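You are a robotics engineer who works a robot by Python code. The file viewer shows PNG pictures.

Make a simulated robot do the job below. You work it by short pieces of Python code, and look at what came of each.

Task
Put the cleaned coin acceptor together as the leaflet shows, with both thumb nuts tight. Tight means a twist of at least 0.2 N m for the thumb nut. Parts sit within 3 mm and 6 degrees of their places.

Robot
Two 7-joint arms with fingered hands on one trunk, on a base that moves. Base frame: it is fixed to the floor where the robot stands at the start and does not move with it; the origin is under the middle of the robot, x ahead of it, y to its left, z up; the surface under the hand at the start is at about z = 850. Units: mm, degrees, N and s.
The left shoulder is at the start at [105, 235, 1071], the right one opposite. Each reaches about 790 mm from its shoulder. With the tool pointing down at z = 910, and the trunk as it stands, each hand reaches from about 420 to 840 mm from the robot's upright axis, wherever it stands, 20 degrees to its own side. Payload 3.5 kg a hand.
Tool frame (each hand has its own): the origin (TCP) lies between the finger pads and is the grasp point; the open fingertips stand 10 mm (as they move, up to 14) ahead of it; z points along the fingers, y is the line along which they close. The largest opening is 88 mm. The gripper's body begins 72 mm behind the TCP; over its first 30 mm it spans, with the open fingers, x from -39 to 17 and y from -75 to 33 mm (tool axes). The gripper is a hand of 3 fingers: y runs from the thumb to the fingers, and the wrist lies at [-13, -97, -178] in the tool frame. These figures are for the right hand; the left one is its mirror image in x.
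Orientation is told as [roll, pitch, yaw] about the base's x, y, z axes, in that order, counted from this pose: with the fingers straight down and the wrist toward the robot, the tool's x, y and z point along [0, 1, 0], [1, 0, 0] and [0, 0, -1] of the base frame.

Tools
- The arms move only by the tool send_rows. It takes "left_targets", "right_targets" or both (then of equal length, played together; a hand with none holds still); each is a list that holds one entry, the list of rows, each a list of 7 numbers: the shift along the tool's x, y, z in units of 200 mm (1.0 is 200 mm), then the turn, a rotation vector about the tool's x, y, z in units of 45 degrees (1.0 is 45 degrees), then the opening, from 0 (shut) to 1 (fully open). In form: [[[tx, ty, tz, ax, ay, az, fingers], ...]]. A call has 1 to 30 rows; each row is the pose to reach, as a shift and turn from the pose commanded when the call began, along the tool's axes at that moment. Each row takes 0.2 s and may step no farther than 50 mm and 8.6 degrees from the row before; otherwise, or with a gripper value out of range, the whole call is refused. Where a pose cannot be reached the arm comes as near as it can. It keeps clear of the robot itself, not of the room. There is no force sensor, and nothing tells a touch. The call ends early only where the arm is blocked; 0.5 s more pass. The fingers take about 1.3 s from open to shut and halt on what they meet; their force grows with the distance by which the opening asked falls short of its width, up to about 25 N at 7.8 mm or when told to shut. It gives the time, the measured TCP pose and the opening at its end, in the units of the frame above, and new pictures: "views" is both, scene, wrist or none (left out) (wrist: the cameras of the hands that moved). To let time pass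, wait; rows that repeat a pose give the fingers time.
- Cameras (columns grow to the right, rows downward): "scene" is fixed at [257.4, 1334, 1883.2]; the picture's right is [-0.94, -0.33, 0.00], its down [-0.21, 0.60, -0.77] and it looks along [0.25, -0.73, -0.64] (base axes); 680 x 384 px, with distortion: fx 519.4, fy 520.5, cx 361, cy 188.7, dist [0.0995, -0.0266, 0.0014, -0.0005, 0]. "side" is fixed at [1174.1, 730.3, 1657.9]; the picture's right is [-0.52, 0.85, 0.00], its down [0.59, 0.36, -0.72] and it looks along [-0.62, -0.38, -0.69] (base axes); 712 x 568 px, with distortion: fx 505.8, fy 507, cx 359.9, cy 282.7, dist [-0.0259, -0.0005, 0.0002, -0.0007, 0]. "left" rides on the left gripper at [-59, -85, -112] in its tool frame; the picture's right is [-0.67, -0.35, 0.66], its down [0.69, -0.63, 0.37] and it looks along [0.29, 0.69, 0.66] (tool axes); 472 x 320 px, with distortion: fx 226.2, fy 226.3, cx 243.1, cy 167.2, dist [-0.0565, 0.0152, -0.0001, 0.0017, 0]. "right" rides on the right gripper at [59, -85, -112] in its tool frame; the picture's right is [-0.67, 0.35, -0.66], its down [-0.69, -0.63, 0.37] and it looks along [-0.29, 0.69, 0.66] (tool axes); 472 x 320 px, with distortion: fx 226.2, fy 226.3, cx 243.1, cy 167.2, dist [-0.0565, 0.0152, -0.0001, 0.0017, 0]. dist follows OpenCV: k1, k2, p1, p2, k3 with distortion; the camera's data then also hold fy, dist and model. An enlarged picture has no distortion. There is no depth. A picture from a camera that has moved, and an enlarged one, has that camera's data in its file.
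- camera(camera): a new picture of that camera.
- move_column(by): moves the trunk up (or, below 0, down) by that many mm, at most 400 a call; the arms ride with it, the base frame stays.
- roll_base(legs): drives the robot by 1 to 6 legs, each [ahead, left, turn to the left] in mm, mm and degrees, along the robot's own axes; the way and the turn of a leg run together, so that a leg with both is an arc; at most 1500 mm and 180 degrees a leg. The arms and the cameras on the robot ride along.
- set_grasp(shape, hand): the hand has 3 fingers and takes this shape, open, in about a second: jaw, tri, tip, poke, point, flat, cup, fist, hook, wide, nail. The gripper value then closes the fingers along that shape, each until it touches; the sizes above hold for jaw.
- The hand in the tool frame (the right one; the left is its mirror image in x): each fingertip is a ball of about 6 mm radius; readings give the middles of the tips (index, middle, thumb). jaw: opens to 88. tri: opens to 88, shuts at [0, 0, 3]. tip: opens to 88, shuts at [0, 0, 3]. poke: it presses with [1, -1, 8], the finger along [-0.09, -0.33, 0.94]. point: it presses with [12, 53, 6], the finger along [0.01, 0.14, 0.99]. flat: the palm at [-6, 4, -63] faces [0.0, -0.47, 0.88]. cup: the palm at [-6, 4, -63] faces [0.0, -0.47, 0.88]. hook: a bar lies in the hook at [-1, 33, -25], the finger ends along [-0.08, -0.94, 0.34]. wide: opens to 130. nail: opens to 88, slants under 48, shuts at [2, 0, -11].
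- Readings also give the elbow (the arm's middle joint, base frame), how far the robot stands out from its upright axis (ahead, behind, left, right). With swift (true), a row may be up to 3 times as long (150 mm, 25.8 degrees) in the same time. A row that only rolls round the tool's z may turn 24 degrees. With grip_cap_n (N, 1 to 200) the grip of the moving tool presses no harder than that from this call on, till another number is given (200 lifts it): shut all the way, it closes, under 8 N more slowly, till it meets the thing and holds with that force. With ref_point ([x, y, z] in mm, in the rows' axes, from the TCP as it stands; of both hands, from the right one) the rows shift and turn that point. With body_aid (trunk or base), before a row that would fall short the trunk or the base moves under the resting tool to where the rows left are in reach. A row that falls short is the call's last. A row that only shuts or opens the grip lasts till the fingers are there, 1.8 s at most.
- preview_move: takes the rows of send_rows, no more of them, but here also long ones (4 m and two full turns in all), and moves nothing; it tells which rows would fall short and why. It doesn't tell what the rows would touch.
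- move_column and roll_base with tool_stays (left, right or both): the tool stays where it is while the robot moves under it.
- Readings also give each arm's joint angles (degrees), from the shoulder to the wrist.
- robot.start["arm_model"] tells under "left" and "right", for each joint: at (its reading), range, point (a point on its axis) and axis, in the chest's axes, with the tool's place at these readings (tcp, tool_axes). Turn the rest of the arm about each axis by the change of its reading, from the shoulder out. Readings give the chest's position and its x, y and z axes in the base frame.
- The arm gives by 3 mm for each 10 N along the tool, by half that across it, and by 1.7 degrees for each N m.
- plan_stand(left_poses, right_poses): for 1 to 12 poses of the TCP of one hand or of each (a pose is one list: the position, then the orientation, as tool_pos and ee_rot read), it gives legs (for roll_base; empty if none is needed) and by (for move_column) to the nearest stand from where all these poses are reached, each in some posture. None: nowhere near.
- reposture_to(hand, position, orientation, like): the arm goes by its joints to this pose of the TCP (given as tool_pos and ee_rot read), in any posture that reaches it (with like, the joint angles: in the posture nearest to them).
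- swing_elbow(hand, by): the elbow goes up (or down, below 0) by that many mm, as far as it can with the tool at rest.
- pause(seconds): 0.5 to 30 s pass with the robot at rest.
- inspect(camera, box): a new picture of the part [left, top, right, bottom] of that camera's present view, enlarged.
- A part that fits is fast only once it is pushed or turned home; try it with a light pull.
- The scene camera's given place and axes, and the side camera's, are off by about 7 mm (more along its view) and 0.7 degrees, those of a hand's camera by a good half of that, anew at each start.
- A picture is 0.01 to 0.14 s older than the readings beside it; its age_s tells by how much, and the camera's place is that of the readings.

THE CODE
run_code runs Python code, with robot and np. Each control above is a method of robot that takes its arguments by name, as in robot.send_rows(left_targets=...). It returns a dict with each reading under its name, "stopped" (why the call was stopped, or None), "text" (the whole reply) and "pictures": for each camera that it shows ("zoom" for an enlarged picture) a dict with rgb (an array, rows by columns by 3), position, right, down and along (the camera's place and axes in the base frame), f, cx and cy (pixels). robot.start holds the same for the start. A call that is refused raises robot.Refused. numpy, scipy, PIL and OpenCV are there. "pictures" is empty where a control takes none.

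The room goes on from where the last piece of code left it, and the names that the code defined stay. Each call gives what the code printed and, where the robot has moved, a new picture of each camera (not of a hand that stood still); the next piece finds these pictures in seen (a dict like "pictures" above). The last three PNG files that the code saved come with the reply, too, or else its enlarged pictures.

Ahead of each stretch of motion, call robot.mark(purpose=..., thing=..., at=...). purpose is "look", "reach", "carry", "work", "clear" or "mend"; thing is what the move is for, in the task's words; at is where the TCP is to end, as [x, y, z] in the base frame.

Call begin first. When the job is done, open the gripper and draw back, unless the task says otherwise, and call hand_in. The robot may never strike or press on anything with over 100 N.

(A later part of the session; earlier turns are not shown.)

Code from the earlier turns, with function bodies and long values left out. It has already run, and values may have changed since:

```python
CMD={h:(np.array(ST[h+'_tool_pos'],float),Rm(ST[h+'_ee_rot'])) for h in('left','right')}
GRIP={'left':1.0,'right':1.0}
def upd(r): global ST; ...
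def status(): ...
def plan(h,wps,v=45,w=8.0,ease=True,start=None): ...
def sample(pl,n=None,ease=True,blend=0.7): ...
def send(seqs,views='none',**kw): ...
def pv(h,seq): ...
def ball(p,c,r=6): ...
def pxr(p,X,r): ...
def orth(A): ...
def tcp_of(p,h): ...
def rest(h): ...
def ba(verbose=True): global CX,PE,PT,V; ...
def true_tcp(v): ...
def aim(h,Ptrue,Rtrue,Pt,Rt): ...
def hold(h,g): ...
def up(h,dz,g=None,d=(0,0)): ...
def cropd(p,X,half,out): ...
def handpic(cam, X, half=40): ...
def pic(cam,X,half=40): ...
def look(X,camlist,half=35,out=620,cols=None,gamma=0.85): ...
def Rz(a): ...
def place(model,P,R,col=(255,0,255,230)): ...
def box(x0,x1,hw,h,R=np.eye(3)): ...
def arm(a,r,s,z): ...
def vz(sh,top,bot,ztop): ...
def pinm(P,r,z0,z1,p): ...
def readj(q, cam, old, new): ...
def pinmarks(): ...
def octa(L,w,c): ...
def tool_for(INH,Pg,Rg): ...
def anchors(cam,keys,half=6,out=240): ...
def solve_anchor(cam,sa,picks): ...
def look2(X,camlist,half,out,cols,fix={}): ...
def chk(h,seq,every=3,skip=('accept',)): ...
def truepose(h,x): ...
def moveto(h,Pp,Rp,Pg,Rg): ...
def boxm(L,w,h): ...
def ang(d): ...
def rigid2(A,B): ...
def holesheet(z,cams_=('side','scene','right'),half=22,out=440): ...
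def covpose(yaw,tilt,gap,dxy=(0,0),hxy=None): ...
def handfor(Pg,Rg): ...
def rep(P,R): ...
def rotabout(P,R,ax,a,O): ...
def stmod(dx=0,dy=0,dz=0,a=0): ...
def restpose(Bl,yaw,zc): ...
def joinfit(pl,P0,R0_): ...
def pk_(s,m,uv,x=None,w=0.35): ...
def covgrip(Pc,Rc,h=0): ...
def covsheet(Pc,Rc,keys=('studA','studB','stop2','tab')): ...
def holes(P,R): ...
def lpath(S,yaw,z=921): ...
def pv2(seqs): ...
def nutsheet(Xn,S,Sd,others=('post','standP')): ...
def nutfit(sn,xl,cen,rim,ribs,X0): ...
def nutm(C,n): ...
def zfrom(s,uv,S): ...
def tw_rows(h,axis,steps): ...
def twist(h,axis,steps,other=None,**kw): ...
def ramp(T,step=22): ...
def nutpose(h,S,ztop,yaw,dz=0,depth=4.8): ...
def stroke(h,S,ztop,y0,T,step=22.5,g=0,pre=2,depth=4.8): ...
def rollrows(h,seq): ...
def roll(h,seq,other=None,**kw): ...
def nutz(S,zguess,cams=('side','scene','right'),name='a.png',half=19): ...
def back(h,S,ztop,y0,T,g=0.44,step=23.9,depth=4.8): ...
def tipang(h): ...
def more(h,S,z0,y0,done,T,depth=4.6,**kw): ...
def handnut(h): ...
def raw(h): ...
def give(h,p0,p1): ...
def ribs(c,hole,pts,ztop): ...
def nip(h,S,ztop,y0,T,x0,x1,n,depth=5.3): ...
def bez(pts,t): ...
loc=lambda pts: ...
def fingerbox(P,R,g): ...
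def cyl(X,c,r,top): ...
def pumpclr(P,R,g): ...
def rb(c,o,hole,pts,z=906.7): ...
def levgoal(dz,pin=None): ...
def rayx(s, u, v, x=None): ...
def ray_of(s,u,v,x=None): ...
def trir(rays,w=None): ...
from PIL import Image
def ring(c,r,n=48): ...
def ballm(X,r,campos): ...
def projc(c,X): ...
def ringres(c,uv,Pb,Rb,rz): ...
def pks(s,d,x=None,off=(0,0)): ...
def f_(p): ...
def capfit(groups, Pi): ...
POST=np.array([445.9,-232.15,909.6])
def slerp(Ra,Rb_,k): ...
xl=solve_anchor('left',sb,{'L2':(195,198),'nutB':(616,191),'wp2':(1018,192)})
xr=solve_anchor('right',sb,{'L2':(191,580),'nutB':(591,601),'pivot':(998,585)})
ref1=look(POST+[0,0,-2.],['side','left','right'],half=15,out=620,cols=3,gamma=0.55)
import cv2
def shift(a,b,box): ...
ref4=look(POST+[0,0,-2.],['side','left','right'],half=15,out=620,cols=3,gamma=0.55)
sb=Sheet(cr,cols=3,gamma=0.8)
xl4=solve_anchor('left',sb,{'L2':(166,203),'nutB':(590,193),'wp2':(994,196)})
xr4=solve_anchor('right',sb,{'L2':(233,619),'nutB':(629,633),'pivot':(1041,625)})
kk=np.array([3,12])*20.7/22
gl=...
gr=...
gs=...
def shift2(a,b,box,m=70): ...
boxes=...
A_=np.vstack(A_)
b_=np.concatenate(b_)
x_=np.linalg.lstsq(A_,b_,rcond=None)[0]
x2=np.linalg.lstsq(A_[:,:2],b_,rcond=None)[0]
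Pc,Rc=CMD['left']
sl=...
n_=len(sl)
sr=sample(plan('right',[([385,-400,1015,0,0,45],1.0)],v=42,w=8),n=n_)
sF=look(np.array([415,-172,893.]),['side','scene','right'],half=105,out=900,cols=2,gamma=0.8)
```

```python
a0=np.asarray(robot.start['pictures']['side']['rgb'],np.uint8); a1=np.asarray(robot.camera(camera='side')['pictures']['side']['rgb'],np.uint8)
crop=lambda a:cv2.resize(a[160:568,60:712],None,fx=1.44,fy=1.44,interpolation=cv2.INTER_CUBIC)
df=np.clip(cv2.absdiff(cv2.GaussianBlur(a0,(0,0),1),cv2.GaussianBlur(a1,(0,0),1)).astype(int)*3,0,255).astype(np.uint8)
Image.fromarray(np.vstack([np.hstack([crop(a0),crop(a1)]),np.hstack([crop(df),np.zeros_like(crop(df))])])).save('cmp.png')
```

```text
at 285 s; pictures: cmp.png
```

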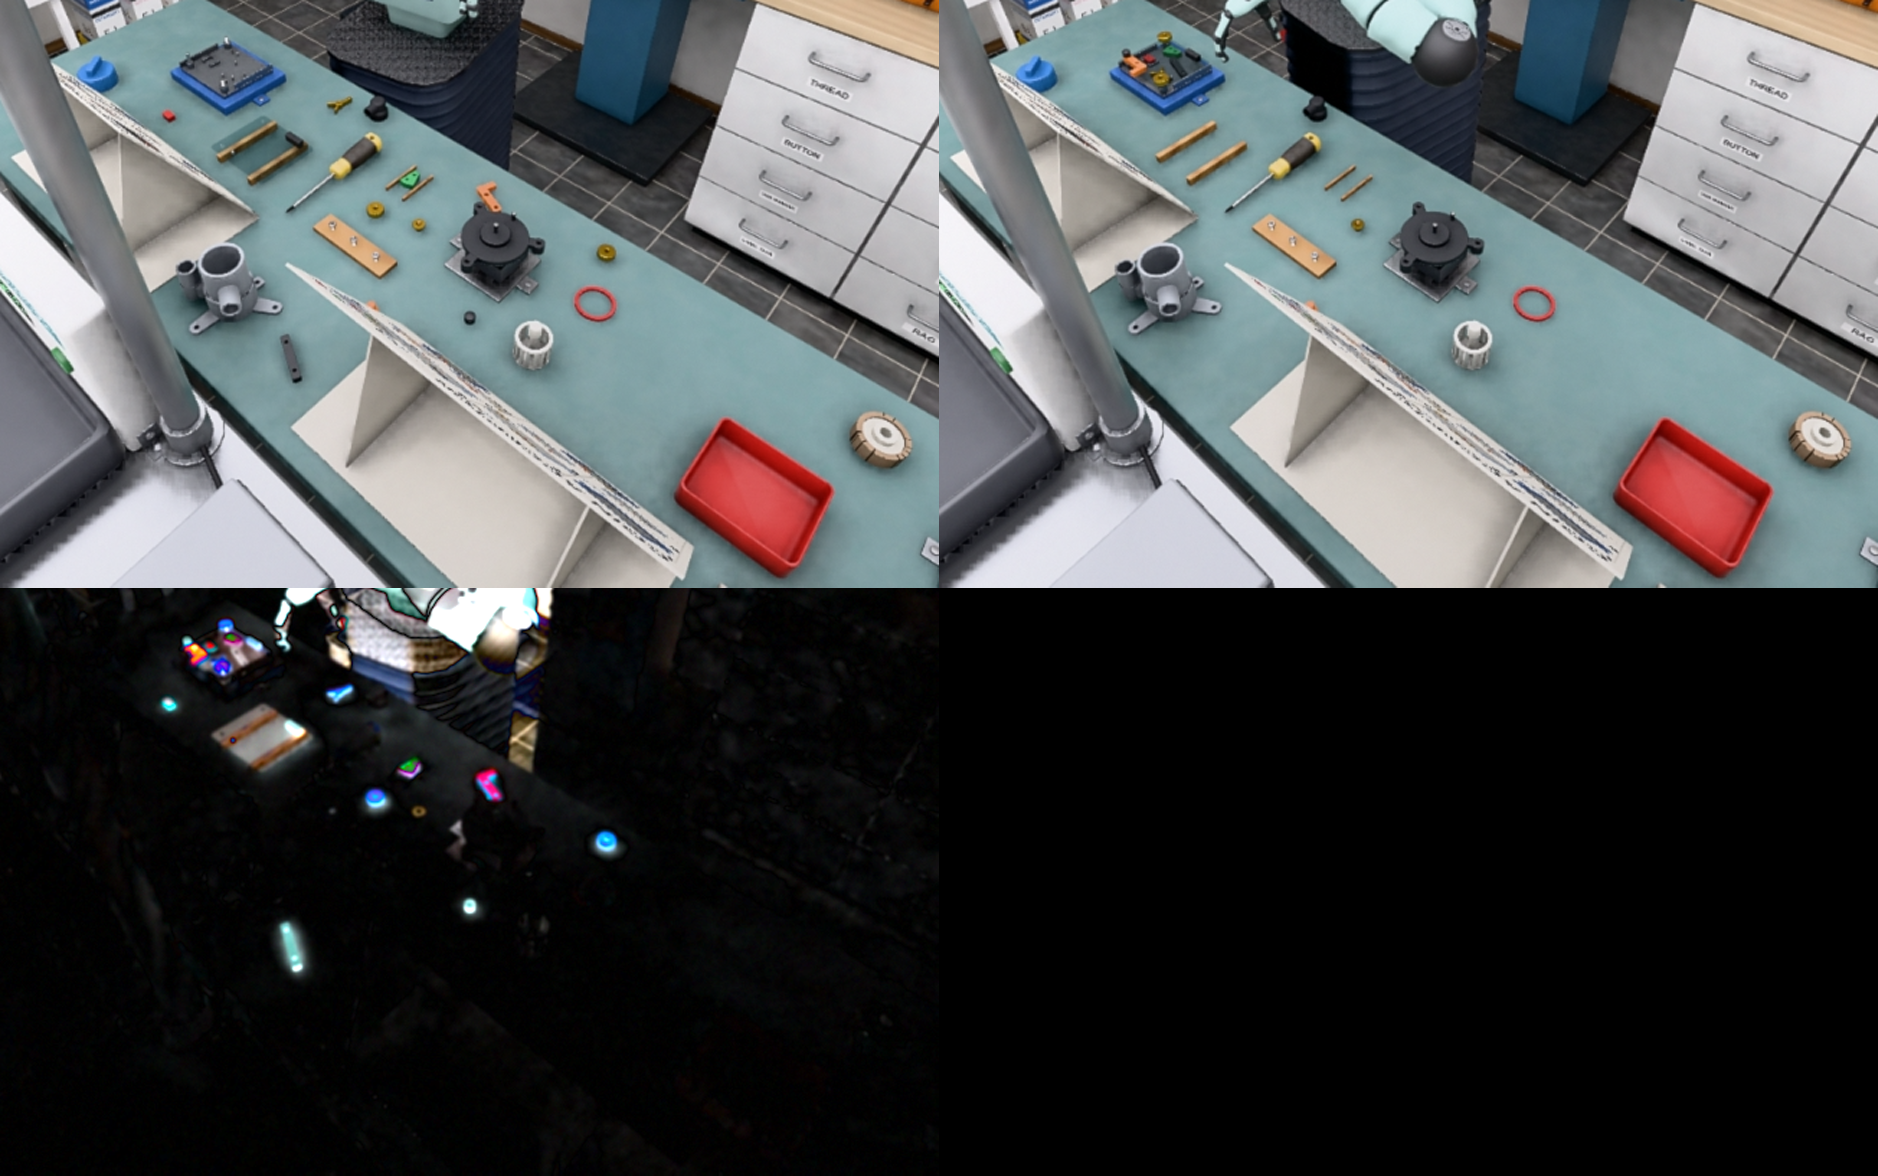

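Request:
hand_in()

```text
Handed in.
```

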